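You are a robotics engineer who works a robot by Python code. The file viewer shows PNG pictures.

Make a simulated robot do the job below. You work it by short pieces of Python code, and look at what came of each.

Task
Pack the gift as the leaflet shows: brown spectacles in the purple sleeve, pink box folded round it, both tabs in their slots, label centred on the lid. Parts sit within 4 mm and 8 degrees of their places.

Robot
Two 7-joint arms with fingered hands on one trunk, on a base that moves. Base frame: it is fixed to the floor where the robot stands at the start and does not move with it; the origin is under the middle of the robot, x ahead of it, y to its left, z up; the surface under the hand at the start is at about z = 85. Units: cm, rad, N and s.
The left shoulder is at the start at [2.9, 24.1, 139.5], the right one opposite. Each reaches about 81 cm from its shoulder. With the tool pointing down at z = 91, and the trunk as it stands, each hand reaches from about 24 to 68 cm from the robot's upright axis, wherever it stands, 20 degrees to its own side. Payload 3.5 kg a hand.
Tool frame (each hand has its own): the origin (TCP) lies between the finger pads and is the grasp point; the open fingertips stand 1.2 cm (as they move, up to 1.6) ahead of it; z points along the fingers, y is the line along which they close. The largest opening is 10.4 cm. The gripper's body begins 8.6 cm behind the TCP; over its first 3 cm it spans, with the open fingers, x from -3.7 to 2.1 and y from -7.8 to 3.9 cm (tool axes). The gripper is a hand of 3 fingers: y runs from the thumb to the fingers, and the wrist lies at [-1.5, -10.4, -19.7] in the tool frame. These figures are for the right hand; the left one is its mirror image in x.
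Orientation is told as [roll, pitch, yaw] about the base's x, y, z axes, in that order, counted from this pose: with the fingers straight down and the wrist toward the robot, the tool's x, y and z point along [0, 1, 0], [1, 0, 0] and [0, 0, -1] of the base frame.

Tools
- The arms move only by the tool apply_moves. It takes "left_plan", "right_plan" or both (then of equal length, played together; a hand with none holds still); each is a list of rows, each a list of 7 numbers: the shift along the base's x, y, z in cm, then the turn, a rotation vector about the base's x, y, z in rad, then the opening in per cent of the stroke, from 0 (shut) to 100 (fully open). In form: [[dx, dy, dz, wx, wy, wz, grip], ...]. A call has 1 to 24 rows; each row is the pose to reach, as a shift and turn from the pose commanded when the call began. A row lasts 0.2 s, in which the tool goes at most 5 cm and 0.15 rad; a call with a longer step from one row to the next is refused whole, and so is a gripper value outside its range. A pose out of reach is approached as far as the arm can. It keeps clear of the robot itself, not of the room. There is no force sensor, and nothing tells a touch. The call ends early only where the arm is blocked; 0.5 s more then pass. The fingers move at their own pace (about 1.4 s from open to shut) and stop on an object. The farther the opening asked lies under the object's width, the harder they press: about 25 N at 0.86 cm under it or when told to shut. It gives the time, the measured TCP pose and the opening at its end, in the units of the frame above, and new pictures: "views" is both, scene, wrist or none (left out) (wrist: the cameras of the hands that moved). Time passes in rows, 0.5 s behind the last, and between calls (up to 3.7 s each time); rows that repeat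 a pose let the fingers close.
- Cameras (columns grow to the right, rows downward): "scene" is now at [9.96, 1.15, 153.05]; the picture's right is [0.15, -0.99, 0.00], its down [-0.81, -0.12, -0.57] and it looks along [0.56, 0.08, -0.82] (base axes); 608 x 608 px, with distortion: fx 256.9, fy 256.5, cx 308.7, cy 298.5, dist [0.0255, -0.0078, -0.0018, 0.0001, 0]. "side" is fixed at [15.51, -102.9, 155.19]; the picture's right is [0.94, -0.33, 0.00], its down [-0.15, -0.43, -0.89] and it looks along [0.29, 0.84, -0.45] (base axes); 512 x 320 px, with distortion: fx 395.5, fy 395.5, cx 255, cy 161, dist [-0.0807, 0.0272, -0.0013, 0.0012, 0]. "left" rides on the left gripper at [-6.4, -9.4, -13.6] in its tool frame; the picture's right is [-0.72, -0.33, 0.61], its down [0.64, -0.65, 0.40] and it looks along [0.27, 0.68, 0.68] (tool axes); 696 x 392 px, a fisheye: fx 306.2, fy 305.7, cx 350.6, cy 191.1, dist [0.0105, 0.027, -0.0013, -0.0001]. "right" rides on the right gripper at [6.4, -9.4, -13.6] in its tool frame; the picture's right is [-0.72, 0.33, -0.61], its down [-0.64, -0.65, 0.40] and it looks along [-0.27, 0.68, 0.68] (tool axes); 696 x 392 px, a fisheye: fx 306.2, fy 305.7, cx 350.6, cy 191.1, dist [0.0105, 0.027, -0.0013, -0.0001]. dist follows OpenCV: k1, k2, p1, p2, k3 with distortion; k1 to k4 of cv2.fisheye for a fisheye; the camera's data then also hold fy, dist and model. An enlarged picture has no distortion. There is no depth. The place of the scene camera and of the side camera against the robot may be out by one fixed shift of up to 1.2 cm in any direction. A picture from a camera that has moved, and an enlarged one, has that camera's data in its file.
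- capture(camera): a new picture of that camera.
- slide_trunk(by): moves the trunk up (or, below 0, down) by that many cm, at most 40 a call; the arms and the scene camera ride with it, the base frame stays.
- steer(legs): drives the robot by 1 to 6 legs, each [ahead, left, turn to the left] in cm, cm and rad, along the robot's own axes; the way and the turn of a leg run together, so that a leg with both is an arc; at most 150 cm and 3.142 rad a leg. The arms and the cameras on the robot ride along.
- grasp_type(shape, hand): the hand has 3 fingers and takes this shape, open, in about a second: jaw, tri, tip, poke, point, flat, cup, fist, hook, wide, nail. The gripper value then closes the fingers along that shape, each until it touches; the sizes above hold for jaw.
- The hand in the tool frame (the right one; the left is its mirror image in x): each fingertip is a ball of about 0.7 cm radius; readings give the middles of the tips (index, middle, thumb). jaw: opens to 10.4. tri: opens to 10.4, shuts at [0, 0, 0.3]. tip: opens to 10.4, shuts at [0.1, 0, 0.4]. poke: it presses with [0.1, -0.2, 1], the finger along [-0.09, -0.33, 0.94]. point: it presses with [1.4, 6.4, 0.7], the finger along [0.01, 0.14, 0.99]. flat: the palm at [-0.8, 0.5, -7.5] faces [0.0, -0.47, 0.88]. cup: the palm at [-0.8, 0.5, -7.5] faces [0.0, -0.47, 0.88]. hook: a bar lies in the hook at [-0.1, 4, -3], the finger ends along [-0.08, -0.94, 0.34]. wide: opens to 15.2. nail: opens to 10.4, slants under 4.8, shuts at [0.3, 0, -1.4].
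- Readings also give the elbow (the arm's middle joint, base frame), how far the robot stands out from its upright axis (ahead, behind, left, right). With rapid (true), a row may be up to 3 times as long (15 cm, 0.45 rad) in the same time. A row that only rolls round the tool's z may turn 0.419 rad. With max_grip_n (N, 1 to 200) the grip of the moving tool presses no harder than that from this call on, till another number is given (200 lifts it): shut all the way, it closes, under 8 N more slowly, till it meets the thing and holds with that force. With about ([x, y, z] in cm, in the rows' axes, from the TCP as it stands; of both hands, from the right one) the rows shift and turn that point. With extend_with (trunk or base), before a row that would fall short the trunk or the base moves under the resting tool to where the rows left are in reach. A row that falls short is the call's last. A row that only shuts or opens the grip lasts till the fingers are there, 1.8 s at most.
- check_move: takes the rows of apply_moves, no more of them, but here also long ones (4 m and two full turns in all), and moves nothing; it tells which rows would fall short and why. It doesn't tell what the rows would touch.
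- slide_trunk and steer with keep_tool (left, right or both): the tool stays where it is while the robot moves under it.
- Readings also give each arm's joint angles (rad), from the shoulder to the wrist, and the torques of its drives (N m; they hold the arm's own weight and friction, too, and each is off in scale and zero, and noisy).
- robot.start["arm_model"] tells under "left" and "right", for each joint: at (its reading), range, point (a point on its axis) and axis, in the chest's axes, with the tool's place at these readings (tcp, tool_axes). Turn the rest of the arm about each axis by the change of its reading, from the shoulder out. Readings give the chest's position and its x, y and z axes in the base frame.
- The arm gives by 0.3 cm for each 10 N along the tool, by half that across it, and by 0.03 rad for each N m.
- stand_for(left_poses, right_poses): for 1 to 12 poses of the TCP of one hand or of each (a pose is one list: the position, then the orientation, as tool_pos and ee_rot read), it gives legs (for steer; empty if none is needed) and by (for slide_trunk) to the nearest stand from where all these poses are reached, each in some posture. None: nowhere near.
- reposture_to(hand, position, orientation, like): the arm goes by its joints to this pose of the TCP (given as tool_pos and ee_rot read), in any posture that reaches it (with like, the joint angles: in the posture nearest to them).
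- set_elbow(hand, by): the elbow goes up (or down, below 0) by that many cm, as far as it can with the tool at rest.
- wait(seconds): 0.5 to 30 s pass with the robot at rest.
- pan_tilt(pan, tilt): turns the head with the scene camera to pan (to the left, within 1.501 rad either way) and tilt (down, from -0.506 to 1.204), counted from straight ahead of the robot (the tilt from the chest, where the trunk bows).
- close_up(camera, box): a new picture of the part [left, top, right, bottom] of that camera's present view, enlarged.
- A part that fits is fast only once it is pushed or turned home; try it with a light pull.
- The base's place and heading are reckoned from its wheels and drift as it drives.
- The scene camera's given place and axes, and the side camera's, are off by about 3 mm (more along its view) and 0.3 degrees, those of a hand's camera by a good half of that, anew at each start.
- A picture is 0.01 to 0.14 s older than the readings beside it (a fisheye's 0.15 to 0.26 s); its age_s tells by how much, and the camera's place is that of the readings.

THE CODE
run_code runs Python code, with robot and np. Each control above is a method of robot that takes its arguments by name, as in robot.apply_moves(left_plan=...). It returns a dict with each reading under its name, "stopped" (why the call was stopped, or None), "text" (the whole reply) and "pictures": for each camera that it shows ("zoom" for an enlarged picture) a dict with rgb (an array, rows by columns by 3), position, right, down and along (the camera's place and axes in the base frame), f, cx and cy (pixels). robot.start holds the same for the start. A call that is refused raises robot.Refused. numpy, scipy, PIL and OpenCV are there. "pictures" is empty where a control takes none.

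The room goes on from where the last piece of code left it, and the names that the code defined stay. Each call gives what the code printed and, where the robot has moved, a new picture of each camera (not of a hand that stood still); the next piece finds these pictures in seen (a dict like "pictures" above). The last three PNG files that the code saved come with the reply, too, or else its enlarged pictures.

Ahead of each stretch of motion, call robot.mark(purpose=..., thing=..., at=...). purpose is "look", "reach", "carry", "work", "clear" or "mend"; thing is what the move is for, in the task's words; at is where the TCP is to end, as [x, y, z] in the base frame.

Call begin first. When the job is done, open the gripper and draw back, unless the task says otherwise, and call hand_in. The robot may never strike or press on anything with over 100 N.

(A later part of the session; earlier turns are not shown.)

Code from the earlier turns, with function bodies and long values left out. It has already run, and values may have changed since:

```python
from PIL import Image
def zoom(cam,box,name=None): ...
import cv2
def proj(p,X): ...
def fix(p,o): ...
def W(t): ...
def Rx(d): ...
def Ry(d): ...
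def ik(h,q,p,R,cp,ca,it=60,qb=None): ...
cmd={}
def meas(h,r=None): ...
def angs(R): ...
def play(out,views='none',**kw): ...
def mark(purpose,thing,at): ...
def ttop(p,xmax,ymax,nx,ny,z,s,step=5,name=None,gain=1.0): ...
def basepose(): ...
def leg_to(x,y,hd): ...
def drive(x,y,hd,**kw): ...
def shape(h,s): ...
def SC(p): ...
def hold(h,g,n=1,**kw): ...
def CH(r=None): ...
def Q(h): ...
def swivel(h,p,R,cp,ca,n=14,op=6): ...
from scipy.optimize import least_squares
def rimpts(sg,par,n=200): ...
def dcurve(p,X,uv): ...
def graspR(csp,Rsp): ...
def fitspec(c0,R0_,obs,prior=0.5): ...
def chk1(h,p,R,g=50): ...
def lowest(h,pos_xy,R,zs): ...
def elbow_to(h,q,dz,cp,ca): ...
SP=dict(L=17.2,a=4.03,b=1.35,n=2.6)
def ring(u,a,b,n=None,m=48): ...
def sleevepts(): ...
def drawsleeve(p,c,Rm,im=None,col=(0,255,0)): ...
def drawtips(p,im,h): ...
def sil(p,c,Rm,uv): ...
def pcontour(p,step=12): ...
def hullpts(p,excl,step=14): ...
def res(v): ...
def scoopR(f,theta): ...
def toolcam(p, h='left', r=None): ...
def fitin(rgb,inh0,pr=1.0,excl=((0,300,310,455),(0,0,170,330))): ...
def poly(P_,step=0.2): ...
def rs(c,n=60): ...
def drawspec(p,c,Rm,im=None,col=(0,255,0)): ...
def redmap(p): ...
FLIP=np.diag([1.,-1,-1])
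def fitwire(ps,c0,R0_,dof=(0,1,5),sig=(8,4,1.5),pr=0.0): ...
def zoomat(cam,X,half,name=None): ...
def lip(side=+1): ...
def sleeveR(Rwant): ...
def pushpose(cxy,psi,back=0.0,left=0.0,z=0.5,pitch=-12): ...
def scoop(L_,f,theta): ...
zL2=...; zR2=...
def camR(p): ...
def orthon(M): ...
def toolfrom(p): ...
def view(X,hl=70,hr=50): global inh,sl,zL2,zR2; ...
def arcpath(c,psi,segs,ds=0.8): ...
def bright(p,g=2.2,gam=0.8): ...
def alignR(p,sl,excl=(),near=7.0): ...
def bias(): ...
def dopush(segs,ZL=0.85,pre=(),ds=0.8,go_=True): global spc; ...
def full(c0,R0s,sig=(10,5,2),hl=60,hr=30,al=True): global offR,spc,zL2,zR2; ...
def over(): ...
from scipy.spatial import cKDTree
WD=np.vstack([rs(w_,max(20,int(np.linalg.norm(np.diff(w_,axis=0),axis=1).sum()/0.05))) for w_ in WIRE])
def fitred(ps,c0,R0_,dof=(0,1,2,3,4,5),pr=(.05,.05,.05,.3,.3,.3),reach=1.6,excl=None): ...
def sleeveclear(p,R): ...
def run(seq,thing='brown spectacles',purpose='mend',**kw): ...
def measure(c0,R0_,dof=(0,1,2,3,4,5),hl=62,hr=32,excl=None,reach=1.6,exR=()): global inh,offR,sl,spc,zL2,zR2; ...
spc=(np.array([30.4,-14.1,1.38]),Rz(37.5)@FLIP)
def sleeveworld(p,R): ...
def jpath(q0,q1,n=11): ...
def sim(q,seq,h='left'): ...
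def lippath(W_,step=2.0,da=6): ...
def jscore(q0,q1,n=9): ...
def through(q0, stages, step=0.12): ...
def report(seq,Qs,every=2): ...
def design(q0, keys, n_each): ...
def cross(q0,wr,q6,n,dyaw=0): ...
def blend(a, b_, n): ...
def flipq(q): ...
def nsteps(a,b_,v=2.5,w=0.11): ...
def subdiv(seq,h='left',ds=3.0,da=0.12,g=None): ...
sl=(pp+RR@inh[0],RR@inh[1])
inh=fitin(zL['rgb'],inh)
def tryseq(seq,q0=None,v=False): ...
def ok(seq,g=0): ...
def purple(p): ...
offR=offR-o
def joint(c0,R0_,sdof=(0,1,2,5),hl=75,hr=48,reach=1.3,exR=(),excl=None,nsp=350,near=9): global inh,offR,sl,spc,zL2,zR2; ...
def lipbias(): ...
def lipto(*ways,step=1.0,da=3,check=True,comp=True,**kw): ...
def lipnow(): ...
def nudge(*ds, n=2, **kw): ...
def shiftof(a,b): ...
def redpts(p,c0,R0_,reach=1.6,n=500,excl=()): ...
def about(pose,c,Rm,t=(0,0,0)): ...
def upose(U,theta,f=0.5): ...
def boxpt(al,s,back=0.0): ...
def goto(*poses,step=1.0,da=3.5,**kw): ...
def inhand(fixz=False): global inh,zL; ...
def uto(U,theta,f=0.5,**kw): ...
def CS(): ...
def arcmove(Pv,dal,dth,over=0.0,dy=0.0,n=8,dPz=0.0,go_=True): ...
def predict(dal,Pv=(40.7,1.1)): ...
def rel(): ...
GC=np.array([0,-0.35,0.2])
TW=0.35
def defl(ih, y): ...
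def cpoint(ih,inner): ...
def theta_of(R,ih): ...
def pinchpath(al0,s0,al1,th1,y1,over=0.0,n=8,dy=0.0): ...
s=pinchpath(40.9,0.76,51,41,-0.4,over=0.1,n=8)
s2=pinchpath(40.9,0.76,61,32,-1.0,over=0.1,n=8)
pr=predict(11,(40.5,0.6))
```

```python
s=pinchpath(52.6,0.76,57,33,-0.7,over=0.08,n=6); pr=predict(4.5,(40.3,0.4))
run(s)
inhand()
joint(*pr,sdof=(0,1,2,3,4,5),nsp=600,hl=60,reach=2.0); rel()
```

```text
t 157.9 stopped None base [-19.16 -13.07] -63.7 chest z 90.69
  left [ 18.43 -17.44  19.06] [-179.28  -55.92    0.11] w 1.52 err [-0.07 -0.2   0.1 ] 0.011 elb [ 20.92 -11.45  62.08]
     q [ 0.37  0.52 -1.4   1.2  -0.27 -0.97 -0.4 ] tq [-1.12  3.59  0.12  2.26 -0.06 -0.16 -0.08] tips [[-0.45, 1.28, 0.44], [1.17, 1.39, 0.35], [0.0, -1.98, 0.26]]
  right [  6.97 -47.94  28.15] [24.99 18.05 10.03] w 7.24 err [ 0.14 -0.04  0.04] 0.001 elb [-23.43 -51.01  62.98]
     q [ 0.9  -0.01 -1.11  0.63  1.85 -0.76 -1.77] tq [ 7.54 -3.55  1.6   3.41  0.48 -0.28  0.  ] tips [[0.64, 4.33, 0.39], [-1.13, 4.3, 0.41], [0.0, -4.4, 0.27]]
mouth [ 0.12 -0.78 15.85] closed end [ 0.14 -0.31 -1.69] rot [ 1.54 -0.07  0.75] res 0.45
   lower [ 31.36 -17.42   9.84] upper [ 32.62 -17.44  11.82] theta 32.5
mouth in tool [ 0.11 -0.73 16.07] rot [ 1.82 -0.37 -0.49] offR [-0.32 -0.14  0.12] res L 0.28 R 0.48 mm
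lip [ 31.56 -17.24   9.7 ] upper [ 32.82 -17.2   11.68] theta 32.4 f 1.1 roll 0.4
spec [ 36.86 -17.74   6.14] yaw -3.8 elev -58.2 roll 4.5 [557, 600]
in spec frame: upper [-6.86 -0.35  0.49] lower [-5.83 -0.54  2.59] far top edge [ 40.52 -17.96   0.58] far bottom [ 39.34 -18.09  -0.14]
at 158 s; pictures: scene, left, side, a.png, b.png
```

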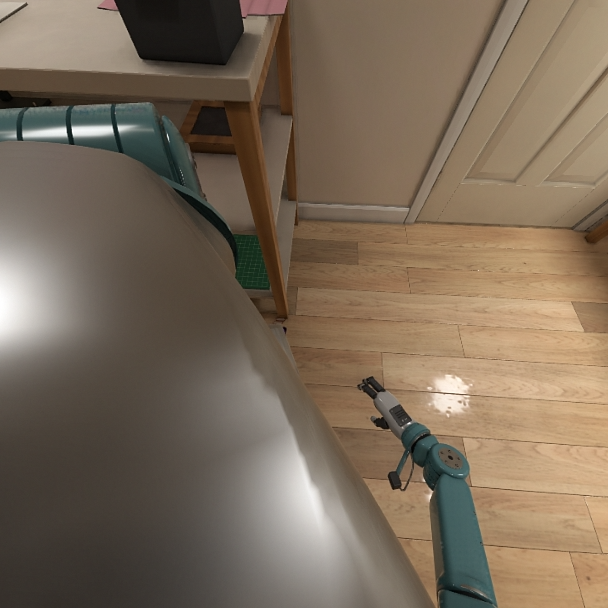

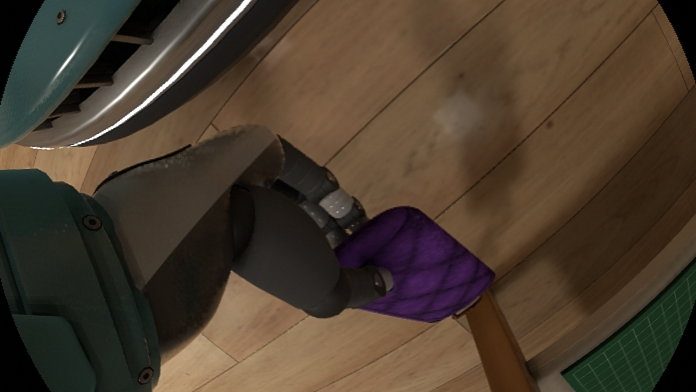

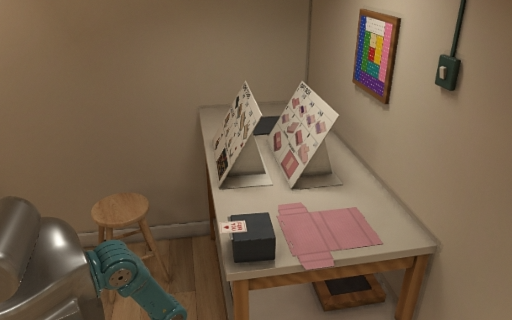

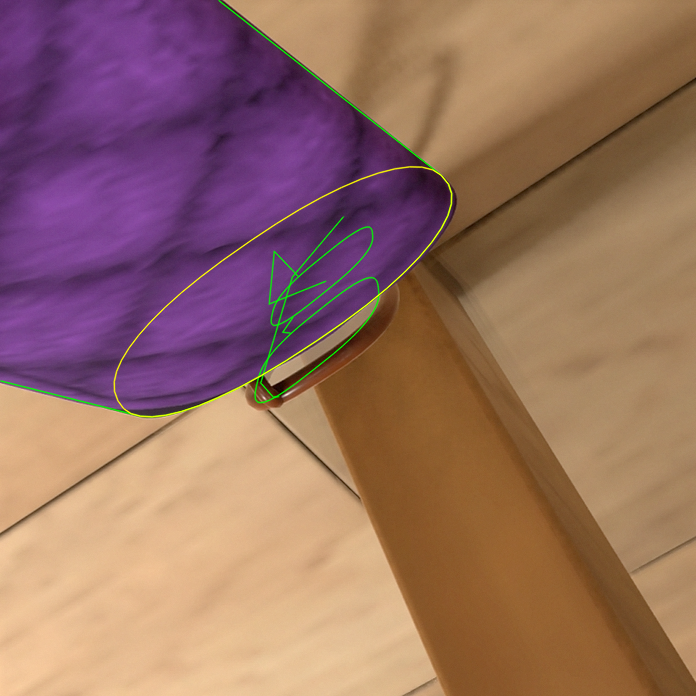

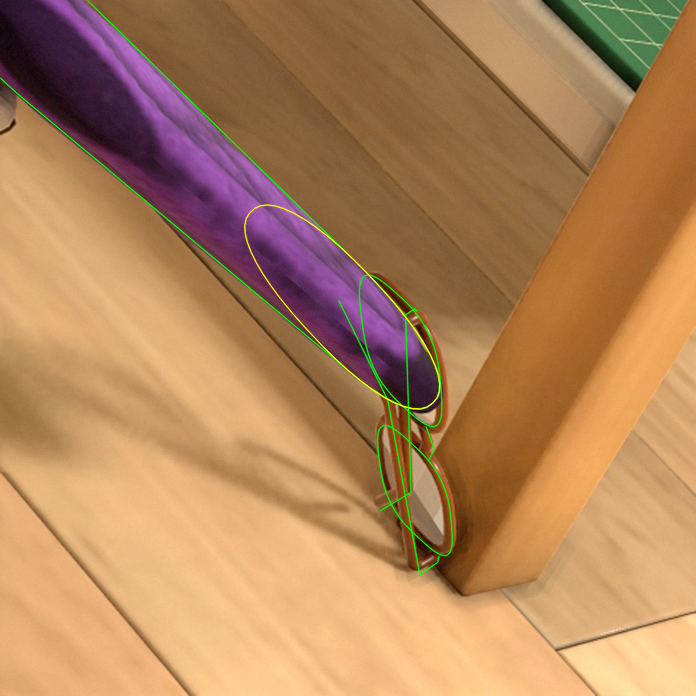

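```python
def look():
    inhand(); zA=zoomat('left',np.array([33,-17.5,10]),45); zB=zoomat('right',np.array([35,-17.7,7]),42)
    Image.fromarray(np.hstack([bright(zA,1.8),bright(zB,2.4)])).save('a.png')
nudge((0.25,0,0.42,0))
look()
```

```text
t 159.0 stopped None base [-19.16 -13.07] -63.7 chest z 90.69
  left [ 18.7  -17.51  19.43] [-179.4   -55.29    0.4 ] w 1.37 err [-0.04 -0.27  0.05] 0.006 elb [ 21.86 -10.65  62.51]
     q [ 0.37  0.54 -1.4   1.24 -0.26 -0.97 -0.41] tq [-0.49  3.26  0.17  2.46 -0.01 -0.14 -0.1 ] tips [[-0.79, 1.21, 0.48], [1.12, 1.36, 0.49], [0.0, -1.98, 0.26]]
  right [  6.97 -47.94  28.15] [24.99 18.05 10.03] w 7.24 err [ 0.14 -0.04  0.04] 0.001 elb [-23.43 -51.01  62.98]
     q [ 0.9  -0.01 -1.11  0.63  1.85 -0.76 -1.77] tq [ 7.55 -3.62  1.49  3.44  0.46 -0.29  0.03] tips [[0.64, 4.33, 0.39], [-1.13, 4.3, 0.41], [0.0, -4.4, 0.27]]
lip cmd [ 31.74 -17.24   9.84] meas [ 31.69 -17.61   9.9 ]
mouth [ 0.16 -0.6  15.89] closed end [ 0.05 -0.37 -1.65] rot [0.75 0.32 3.92] res 0.45
   lower [ 31.45 -17.57   9.9 ] upper [ 32.76 -17.71  11.84] theta 34.0
at 159 s; pictures: scene, left, side, a.png
```

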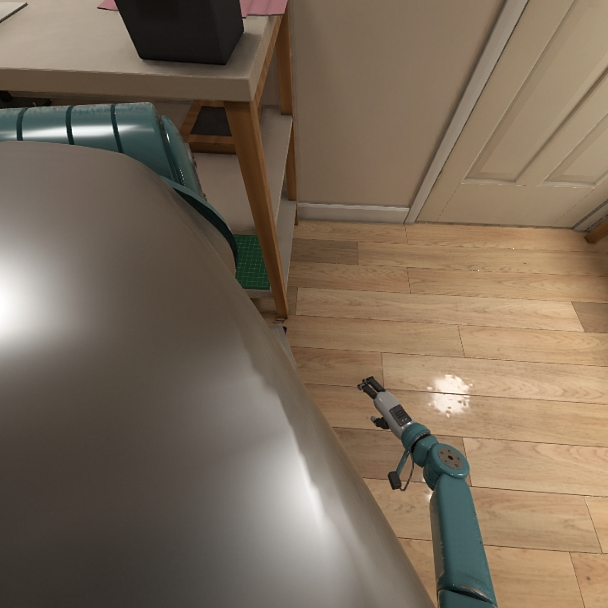

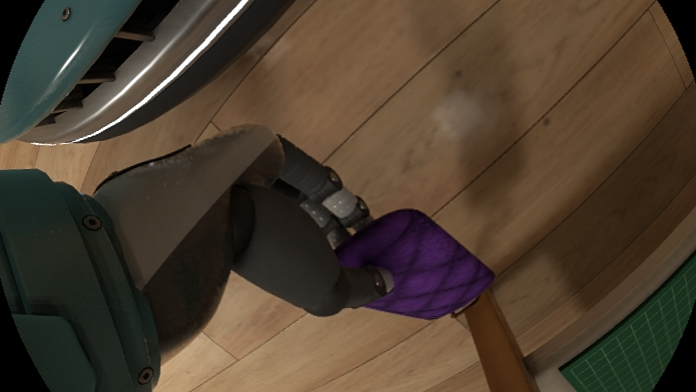

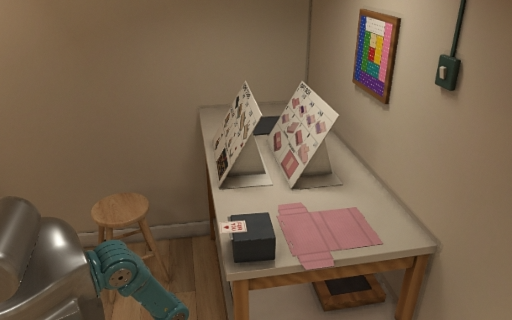

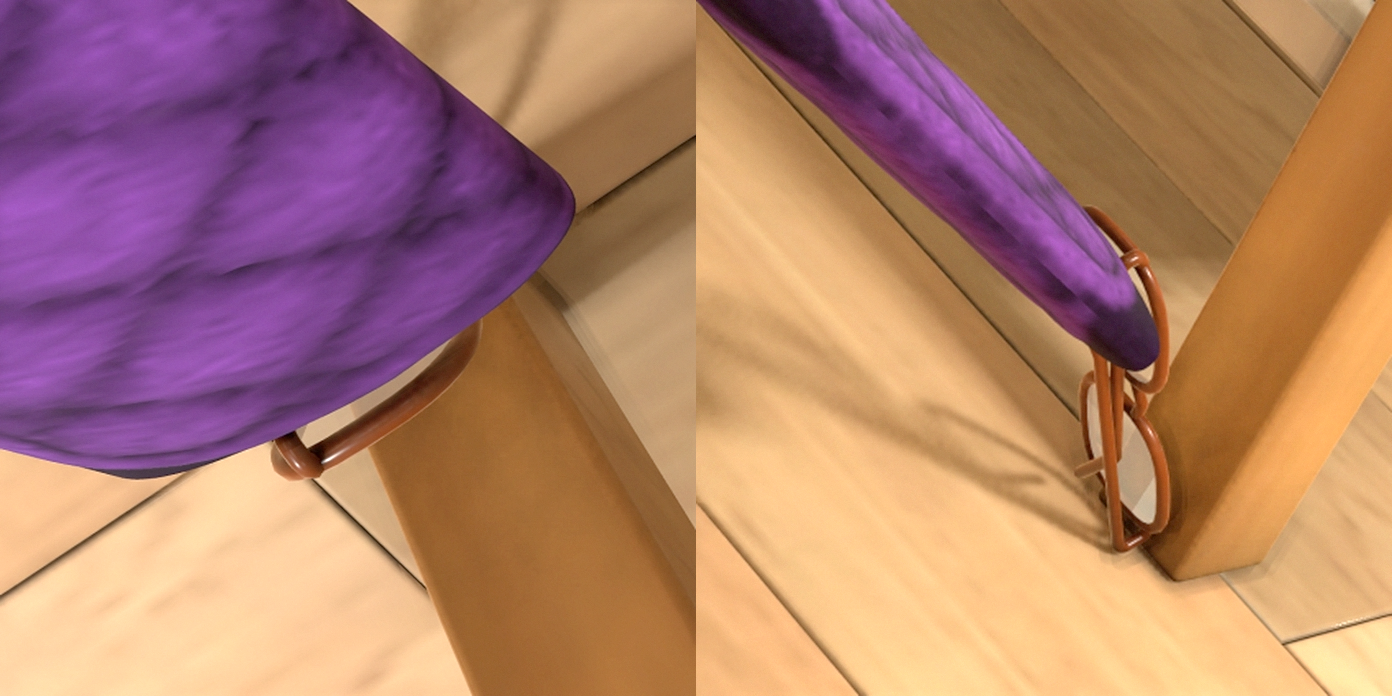

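```python
nudge((0.12,0,0.38,0))
look()
```

```text
t 159.6 stopped None base [-19.16 -13.07] -63.7 chest z 90.68
  left [ 18.75 -17.46  19.69] [-179.28  -55.23    0.23] w 1.39 err [-0.11 -0.22 -0.07] 0.002 elb [ 21.83 -10.97  62.94]
     q [ 0.37  0.55 -1.4   1.26 -0.25 -0.98 -0.42] tq [-0.88  3.55  0.32  2.44 -0.03 -0.32 -0.11] tips [[-0.51, 1.28, 0.51], [1.12, 1.36, 0.49], [0.0, -1.98, 0.26]]
  right [  6.97 -47.94  28.14] [24.99 18.05 10.03] w 7.24 err [ 0.14 -0.04  0.03] 0.001 elb [-23.43 -51.01  62.98]
     q [ 0.9  -0.01 -1.11  0.63  1.85 -0.76 -1.77] tq [ 7.57 -3.71  1.5   3.32  0.45 -0.3   0.03] tips [[0.64, 4.33, 0.39], [-1.13, 4.3, 0.41], [0.0, -4.4, 0.27]]
lip cmd [ 31.62 -17.2   10.23] meas [ 31.5  -17.44  10.15]
mouth [ 0.11 -0.37 15.91] closed end [ 0.1  -0.4  -1.64] rot [-0.1   0.04  2.63] res 0.48
   lower [ 31.36 -17.42   9.96] upper [ 32.7  -17.51  11.89] theta 34.9
at 160 s; pictures: scene, side, a.png
```

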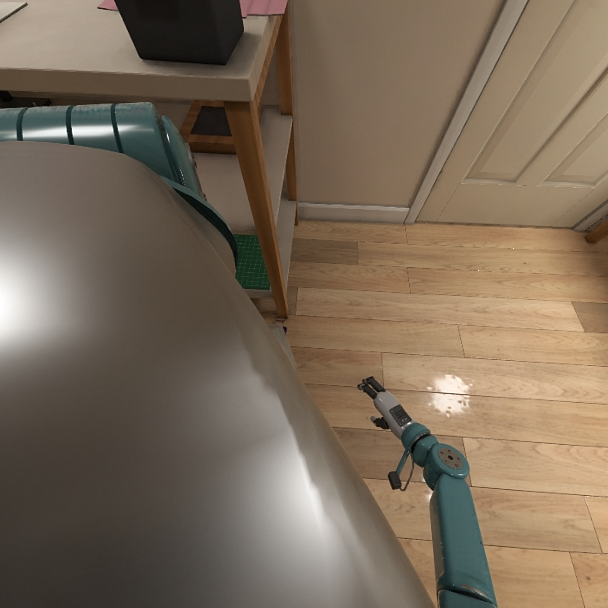

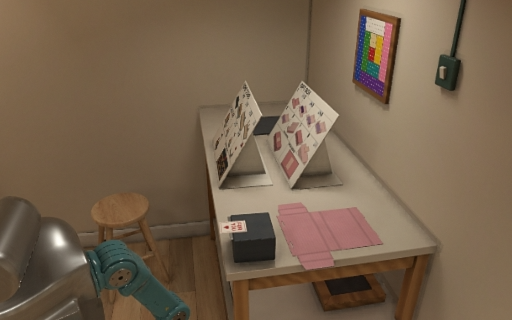

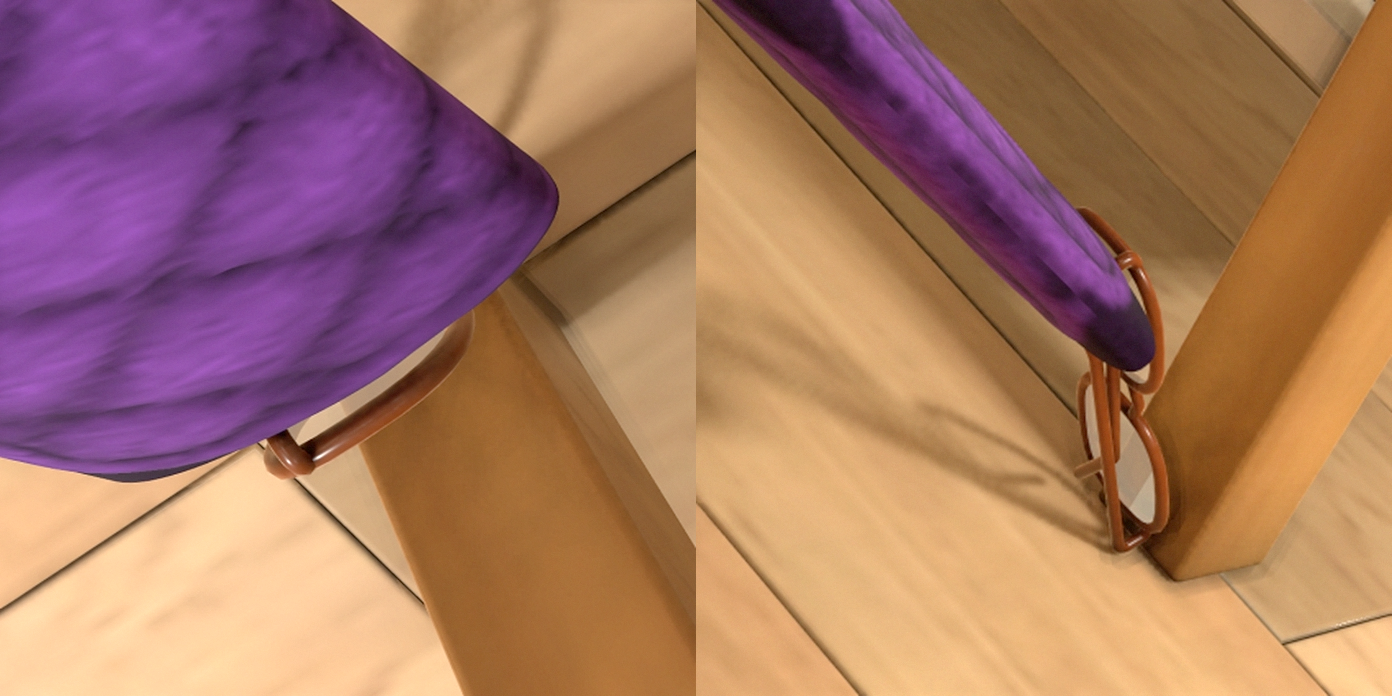

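```python
nudge((0.12,0,0.3,-1.5))
look()
```

```text
t 160.3 stopped None base [-19.16 -13.07] -63.7 chest z 90.68
  left [ 18.73 -17.45  19.72] [-179.46  -56.49    0.06] w 1.4 err [ 0.   -0.21 -0.  ] 0.006 elb [ 21.55 -10.93  62.52]
     q [ 0.37  0.54 -1.4   1.24 -0.26 -1.   -0.41] tq [-1.35  2.63  0.06  2.15 -0.16 -0.42  0.  ] tips [[-0.51, 1.28, 0.51], [1.14, 1.38, 0.4], [0.0, -1.98, 0.26]]
  right [  6.97 -47.94  28.14] [24.99 18.05 10.03] w 7.24 err [ 0.14 -0.04  0.03] 0.001 elb [-23.43 -51.01  62.98]
     q [ 0.9  -0.01 -1.11  0.63  1.85 -0.76 -1.77] tq [ 7.41 -3.63  1.52  3.42  0.45 -0.29  0.02] tips [[0.64, 4.33, 0.39], [-1.13, 4.3, 0.41], [0.0, -4.4, 0.27]]
lip cmd [ 31.6  -17.18  10.35] meas [ 31.55 -17.4   10.27]
mouth [ 0.37 -0.14 15.92] closed end [ 0.09 -0.43 -1.62] rot [-0.97  0.9  -0.31] res 0.45
   lower [ 31.42 -17.72  10.08] upper [ 32.75 -17.7   12.01] theta 34.5
at 160 s; pictures: scene, side, a.png
```

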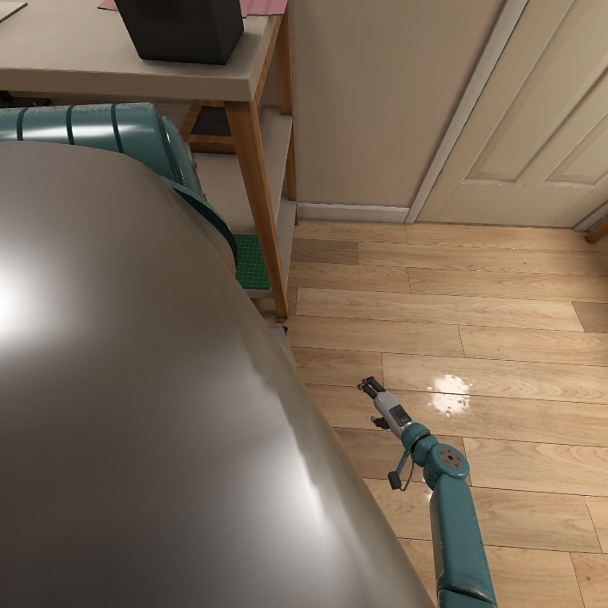

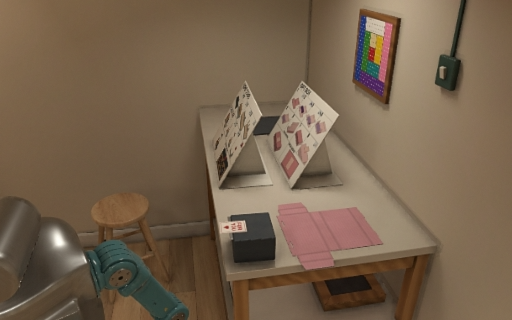

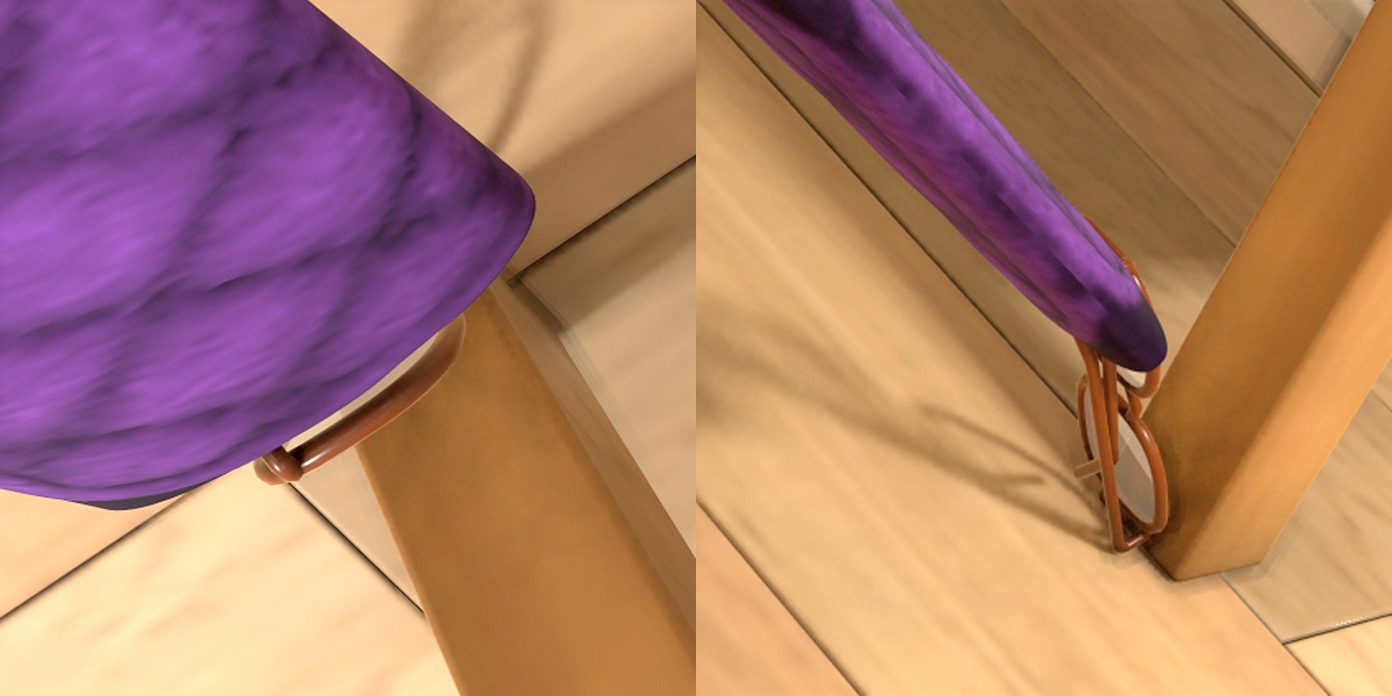

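```python
nudge((0.1,0,0.32,-0.5))
look()
```

```text
t 160.9 stopped None base [-19.16 -13.07] -63.7 chest z 90.69
  left [ 18.76 -17.54  20.07] [-179.46  -57.07   -0.11] w 1.4 err [ 0.01 -0.3   0.14] 0.005 elb [ 21.47 -10.88  62.46]
     q [ 0.37  0.54 -1.4   1.26 -0.27 -1.02 -0.41] tq [-1.46  3.26  0.16  2.44 -0.05 -0.36 -0.09] tips [[-0.51, 1.28, 0.51], [1.14, 1.38, 0.4], [0.0, -1.98, 0.26]]
  right [  6.97 -47.94  28.14] [24.99 18.05 10.03] w 7.24 err [ 0.14 -0.04  0.03] 0.001 elb [-23.43 -51.01  62.98]
     q [ 0.9  -0.01 -1.11  0.63  1.85 -0.76 -1.77] tq [ 7.46 -3.61  1.52  3.39  0.46 -0.3   0.03] tips [[0.64, 4.33, 0.39], [-1.13, 4.3, 0.41], [0.0, -4.4, 0.27]]
lip cmd [ 31.57 -17.5   10.47] meas [ 31.54 -17.76  10.56]
mouth [ 0.54 -0.03 15.93] closed end [ 0.07 -0.44 -1.6 ] rot [-1.35  1.51 -0.63] res 0.44
   lower [ 31.48 -17.94  10.46] upper [ 32.81 -17.9   12.4 ] theta 34.3
at 161 s; pictures: scene, side, a.png
```

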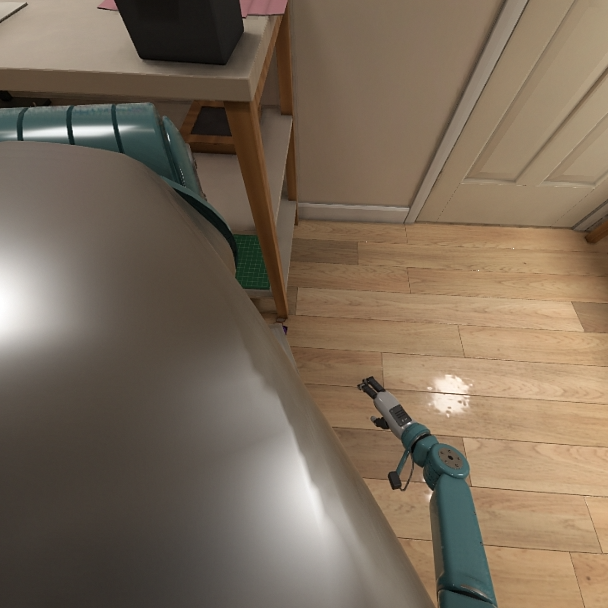

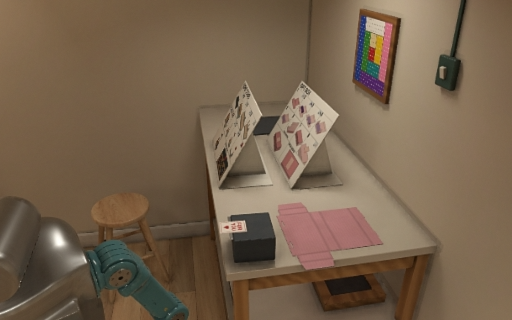

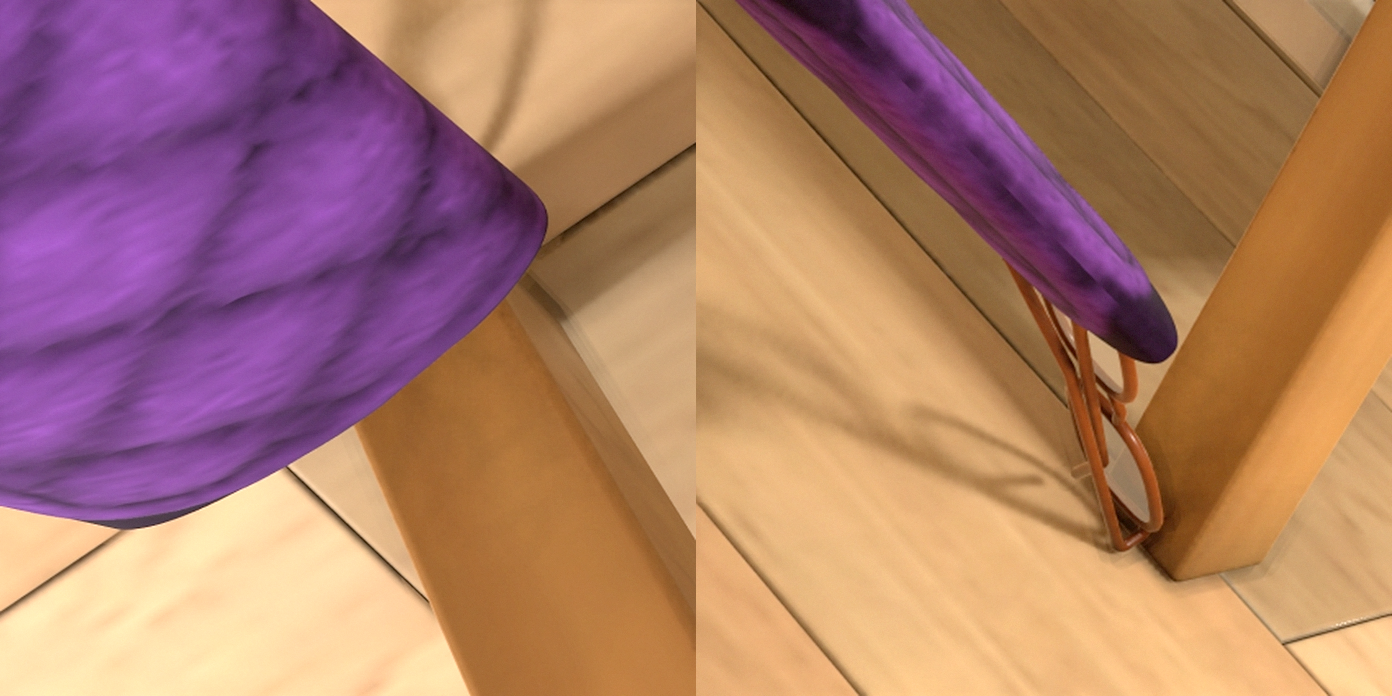

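```python
def boxpose(al,yc=-17.72):
    a=np.radians(al); Rm=Ry(al)@FLIP; B=np.array([40.75-1.38*np.sin(a),yc,-0.15]); return B-Rm@np.array([6.65,0,1.2]),Rm
def rfit(al0,hr=48):
    global zR2,offR,spc,sl,zL2
    zL2=zoom('left',[280,130,520,370]); pp,RR=toolfrom(zL2); sl=(pp+RR@inh[0],RR@inh[1])
    zR2=fix(zoomat('right',(sl[0]+np.array([40,-17.7,0]))/2,hr),offR)
    uv,s_=redpts(zR2,*boxpose(al0),1.6,n=700)
    def f(u): 
        c,Rm=boxpose(u[0]); return np.r_[cKDTree(proj(fix(zR2,u[1]*zR2['right']+u[2]*zR2['down']),W(WD@Rm.T+c))).query(uv)[0]/s_,u[1:]*0.5]
    s=least_squares(f,[al0,0.01,0.01],loss='soft_l1',f_scale=0.2,diff_step=[1e-2,1,1]); spc=boxpose(s.x[0]); zR2=fix(zR2,s.x[1]*zR2['right']+s.x[2]*zR2['down'])
    print('alpha,off',s.x,'res %.3f'%s.fun[:-2].mean(),len(uv)); rel()
    q=dict(zR2); q['rgb']=bright(zR2,2.4); Image.fromarray(drawsleeve(q,*sl,drawspec(q,*spc))).save('b.png')
rfit(52)
```

```text
alpha,off [53.55  0.13  0.09] res 0.082 700
in spec frame: upper [-7.48  0.02 -0.87] lower [-6.71  0.07  1.35] far top edge [ 40.75 -17.72   0.67] far bottom [ 39.64 -17.72  -0.15]
at 161 s; pictures: b.png
```

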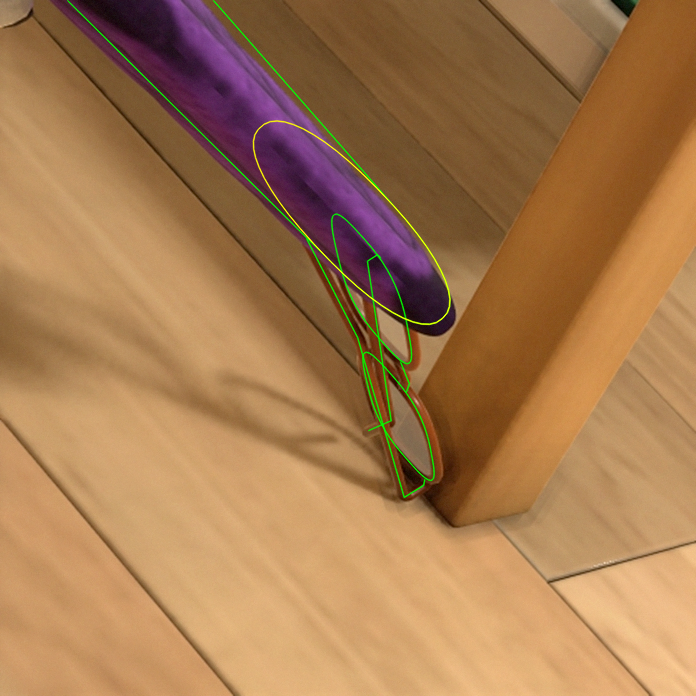

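```python
u=np.array([np.cos(np.radians(53.5)),0,-np.sin(np.radians(53.5))])
nudge(tuple(0.17*u)+(2,),tuple(0.05*u)+(16,),tuple(1.0*u)+(1,),tuple(2.0*u)+(0,))
inhand(); rfit(53.5)
```

```text
t 164.2 stopped None base [-19.16 -13.07] -63.7 chest z 90.68
  left [ 24.65 -17.42  20.92] [-179.8   -38.45   -0.46] w 1.48 err [ 0.18 -0.09 -0.06] 0.004 elb [ 29.82 -10.03  67.69]
     q [ 0.49  0.85 -1.43  1.42  0.17 -0.6  -0.69] tq [ 1.02  6.11  0.7   2.24  0.05  0.03 -0.06] tips [[-0.71, 1.23, 0.43], [1.14, 1.38, 0.4], [0.03, -2.04, 0.25]]
  right [  6.97 -47.94  28.14] [24.99 18.05 10.03] w 7.24 err [ 0.14 -0.04  0.03] 0.001 elb [-23.43 -51.01  62.98]
     q [ 0.9  -0.01 -1.11  0.63  1.85 -0.76 -1.77] tq [ 7.5  -3.67  1.49  3.56  0.45 -0.3   0.01] tips [[0.64, 4.33, 0.39], [-1.13, 4.3, 0.41], [0.0, -4.4, 0.27]]
lip cmd [ 33.43 -17.68   7.79] meas [ 33.64 -17.81   7.75]
mouth [ 0.05  0.24 15.93] closed end [ 0.11 -0.51 -1.6 ] rot [-2.45 -0.17  2.5 ] res 0.51
   lower [ 33.42 -17.26   7.6 ] upper [ 35.31 -17.35   8.98] theta 54.0
alpha,off [55.09  0.3   0.  ] res 0.079 700
in spec frame: upper [-3.42 -0.45 -0.51] lower [-3.38 -0.54  1.84] far top edge [ 40.75 -17.72   0.64] far bottom [ 39.62 -17.72  -0.15]
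at 164 s; pictures: scene, left, side, b.png
```

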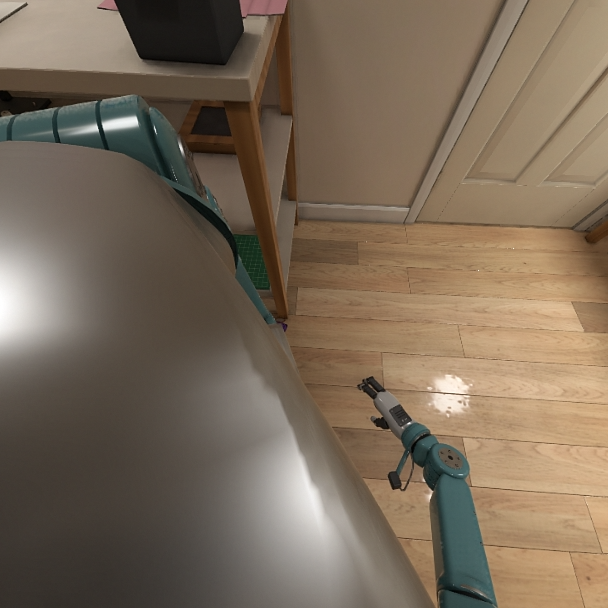

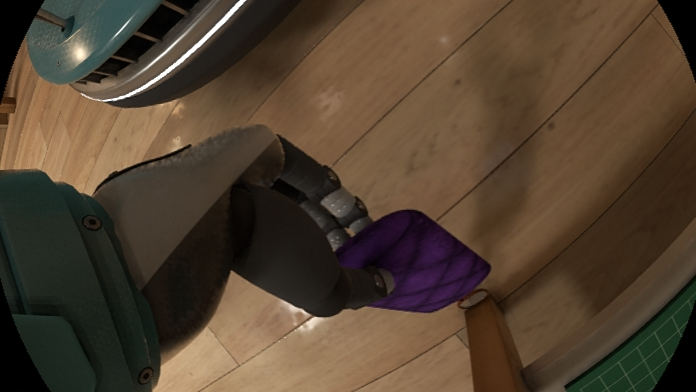

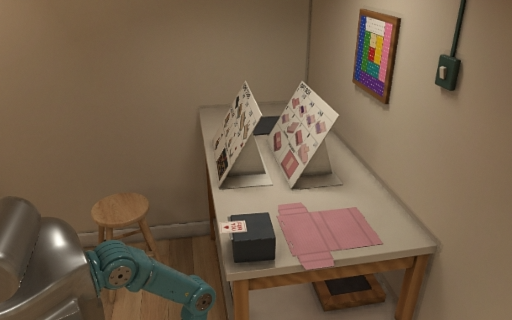

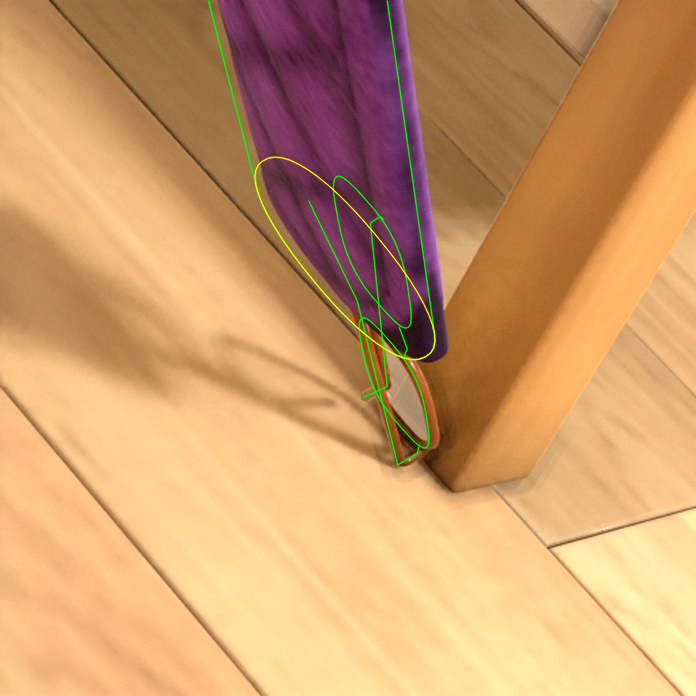

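```python
def mpose(M,theta,f=0.3):
    R=sleeveR(scoopR(f,theta)); return np.array(M,float)-R@inh[0],R
def onbox(al,X,Z=0.55):
    c,Rm=boxpose(al); return mpose(c+Rm@np.array([X,0,Z]),al)
b=np.array([0,0.15,0])
seq=[onbox(al,X) for al,X in zip(np.linspace(54,46,9)[1:],np.linspace(-3.4,4.6,9)[1:])]
seq=[(p+b,R,0) for p,R in seq]
print([np.round(a[0],1).tolist() for a in seq]); tryseq(seq)
run(seq); inhand(); rfit(46,hr=40)
```

```text
[[24.8, -17.5, 19.9], [25.1, -17.5, 18.9], [25.4, -17.5, 17.8], [25.7, -17.5, 16.8], [26.1, -17.5, 15.8], [26.5, -17.5, 14.8], [26.9, -17.5, 13.9], [27.4, -17.5, 12.9]]
maxerr 0.00 max dq 0.13 q6 max -0.35 end [ 0.47  0.49 -1.32  0.71 -0.09 -0.35 -0.56]
t 166.3 stopped None base [-19.16 -13.07] -63.7 chest z 90.68
  left [ 27.36 -17.75  12.92] [-175.9   -46.29    2.75] w 1.49 err [-0.05 -0.21 -0.01] 0.003 elb [ 21.44 -14.24  61.86]
     q [ 0.47  0.49 -1.32  0.72 -0.08 -0.35 -0.57] tq [ 0.64  4.74  0.93  0.25 -0.03 -0.25 -0.02] tips [[-0.54, 1.21, 0.4], [1.18, 1.27, 0.4], [0.03, -2.04, 0.25]]
  right [  6.97 -47.94  28.14] [24.99 18.05 10.03] w 7.24 err [ 0.14 -0.04  0.03] 0.001 elb [-23.43 -51.01  62.98]
     q [ 0.9  -0.01 -1.11  0.63  1.85 -0.76 -1.77] tq [ 7.4  -3.88  1.56  3.15  0.49 -0.31 -0.02] tips [[0.64, 4.33, 0.39], [-1.13, 4.3, 0.41], [0.0, -4.4, 0.27]]
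mouth [ 0.22  0.26 15.94] closed end [ 0.14 -0.51 -1.59] rot [-2.51  0.25  0.1 ] res 0.47
   lower [ 37.88 -17.97   0.93] upper [ 39.57 -17.86   2.55] theta 46.1
code152:11: RuntimeWarning: Mean of empty slice.
  print('alpha,off',s.x,'res %.3f'%s.fun[:-2].mean(),len(uv)); rel()
numpy/_core/_methods.py:144: RuntimeWarning: invalid value encountered in scalar divide
  ret = ret.dtype.type(ret / rcount)
alpha,off [46.  0.  0.] res nan 0
in spec frame: upper [ 4.53  0.02 -0.66] lower [4.52 0.13 1.69] far top edge [ 40.75 -17.72   0.81] far bottom [ 39.76 -17.72  -0.15]
at 166 s; pictures: scene, left, side, b.png
```

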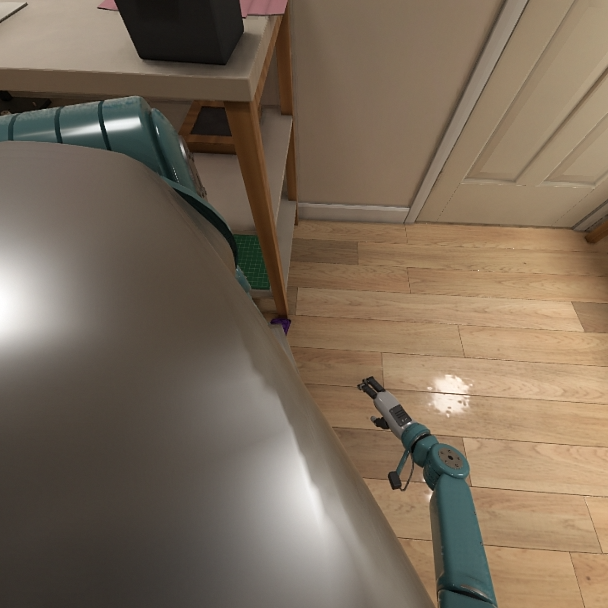

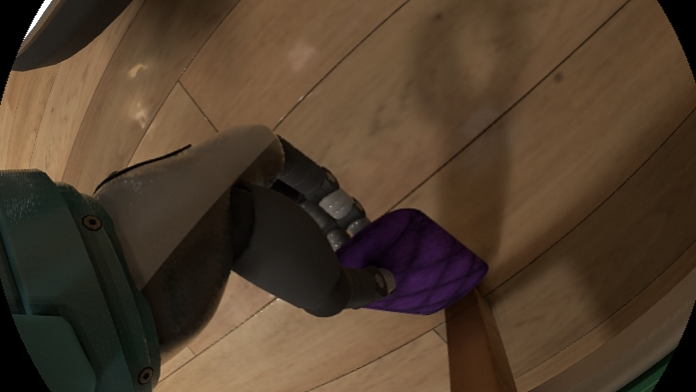

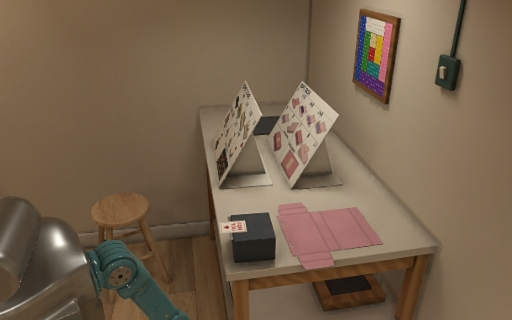

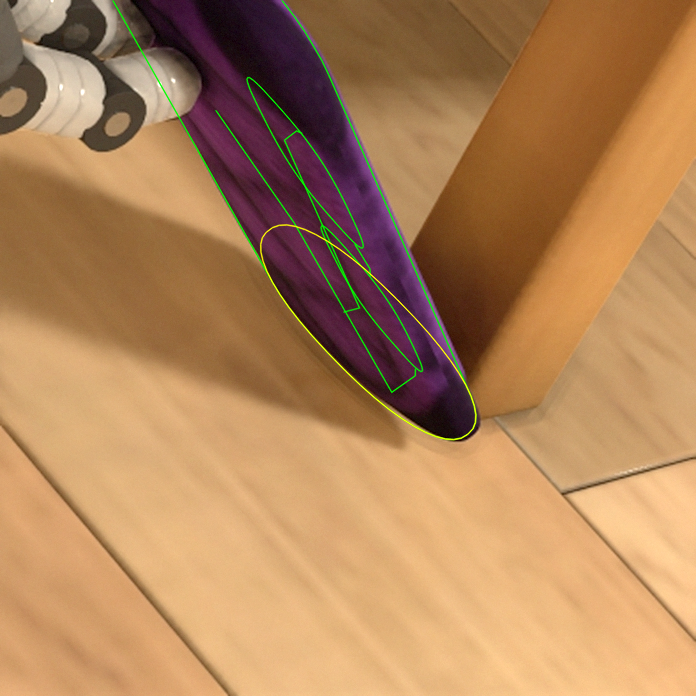

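```python
def drawlines(p,lines,gain=1.8,col=(0,255,0)):
    im=np.ascontiguousarray(bright(p,gain))
    for L in lines:
        uv=proj(p,W(np.array(L,float))); cv2.polylines(im,[np.round(uv*8).astype(np.int32)],False,col,1,cv2.LINE_AA,3)
    return im
lines=[[[40.72,y,z] for z in np.arange(-0.2,46,1.5)] for y in (-20.0,-16.2)]+[[[40.72,y,z] for y in (-20,-16.2)] for z in (0,10,20,30,40)]
zA=zoom('left',[380,250,580,392]); zB=fix(zoom('right',[240,0,430,190]),offR); zC=SC(zoom('scene',[170,80,420,340]))
Image.fromarray(drawlines(zA,lines)).save('a.png'); Image.fromarray(drawlines(zB,lines,2.4)).save('b.png'); Image.fromarray(drawlines(zC,lines,1.3)).save('c.png')
```

```text
at 166 s; pictures: a.png, b.png, c.png
```

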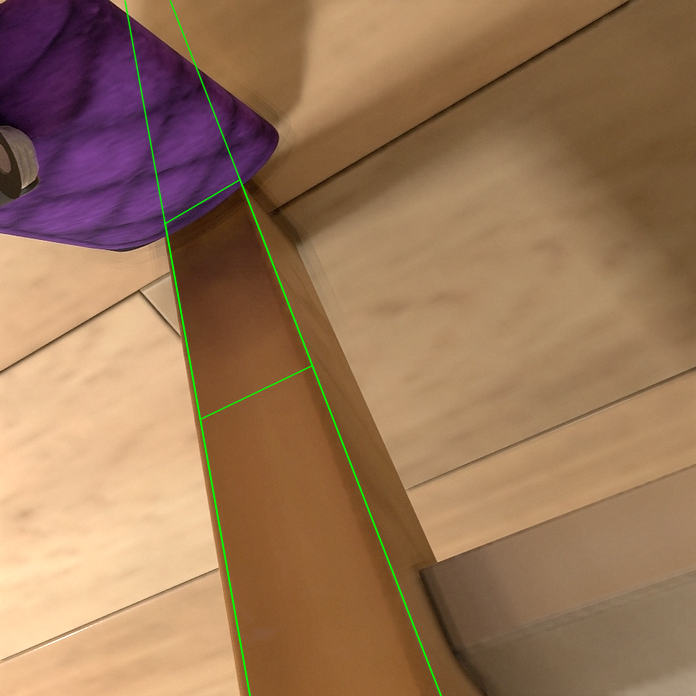

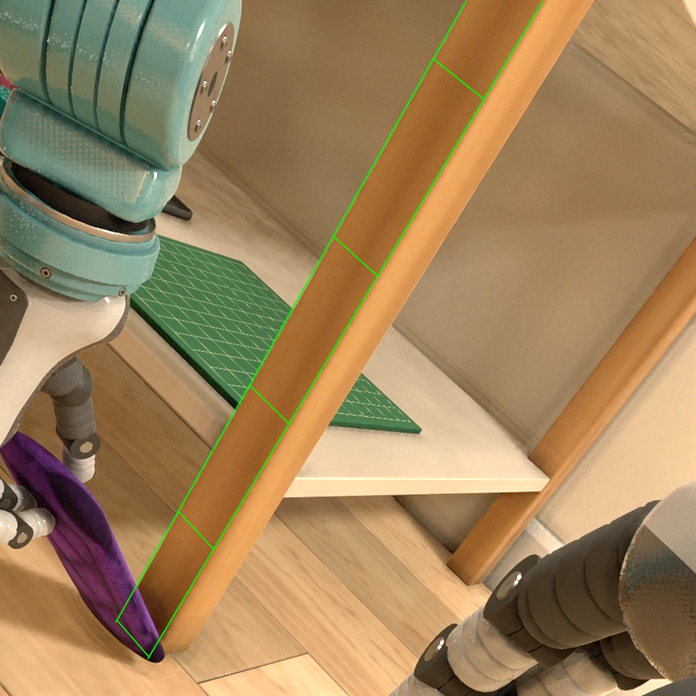

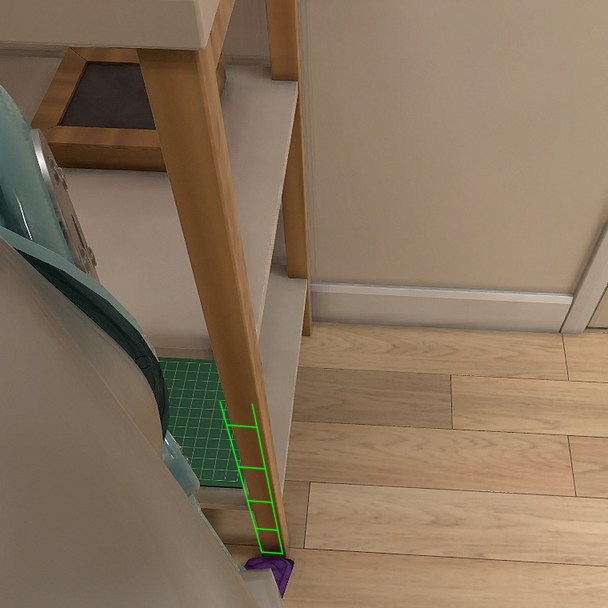

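```python
AM=robot.start['arm_model']['left']; print([j['range'] for j in AM['joints']] if 'joints' in AM else AM.keys())
cp,ca=CH()
def uppath(K,n=4):
    out=[]
    for a,b_ in zip(K[:-1],K[1:]):
        for w_ in np.linspace(a,b_,n+1)[1:]: out.append(mpose([w_[0],-17.75,w_[1]],w_[2]))
    return out
M0=cmd['left'][0]+cmd['left'][1]@inh[0]; print(M0)
for K in ([[M0[0],M0[2],46],[39.0,8,38],[39.2,18,20],[39.3,27,2],[39.3,37,-16]],[[M0[0],M0[2],46],[39.0,8,36],[39.2,17,17],[39.3,26,0],[39.3,34,-15]]):
    s=uppath(K); tryseq(s,v=False); q=Q('left')
    for a in s:
        q,ep,er,pts=ik('left',q,a[0],a[1],cp,ca,20); print(np.round(a[0],1),'wr',np.round(pts[5],1),'elb',np.round(pts[3],1),np.round(q,2),'%.2f'%(ep+20*er))
    print(ok(s))
```

```text
dict_keys(['at', 'range', 'point', 'axis', 'slides', 'tcp', 'tool_axes'])
[ 38.8  -17.74   1.77]
Traceback (most recent call last):
  File "code156", line 10, in <module>
    s=uppath(K); tryseq(s,v=False); q=Q('left')
                 ~~~~~~^^^^^^^^^^^
  File "code111", line 4, in tryseq
    o=sim(q0,[(a[0],a[1]) for a in seq]); qq=np.array([q0]+[x[0] for x in o])
  File "code92", line 5, in sim
    q,ep,er,pts=ik(h,q,p_,R_,cp,ca,12); out.append((q,ep+20*er,pts))
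                ~~^^^^^^^^^^^^^^^^^^^^
  File "code17", line 13, in ik
    q=np.array(q,float); rg=np.array(AM[h]['range'])
                                     ~~^^^
KeyError: 'left'
at 166 s; pictures: none, as the robot has not moved
```

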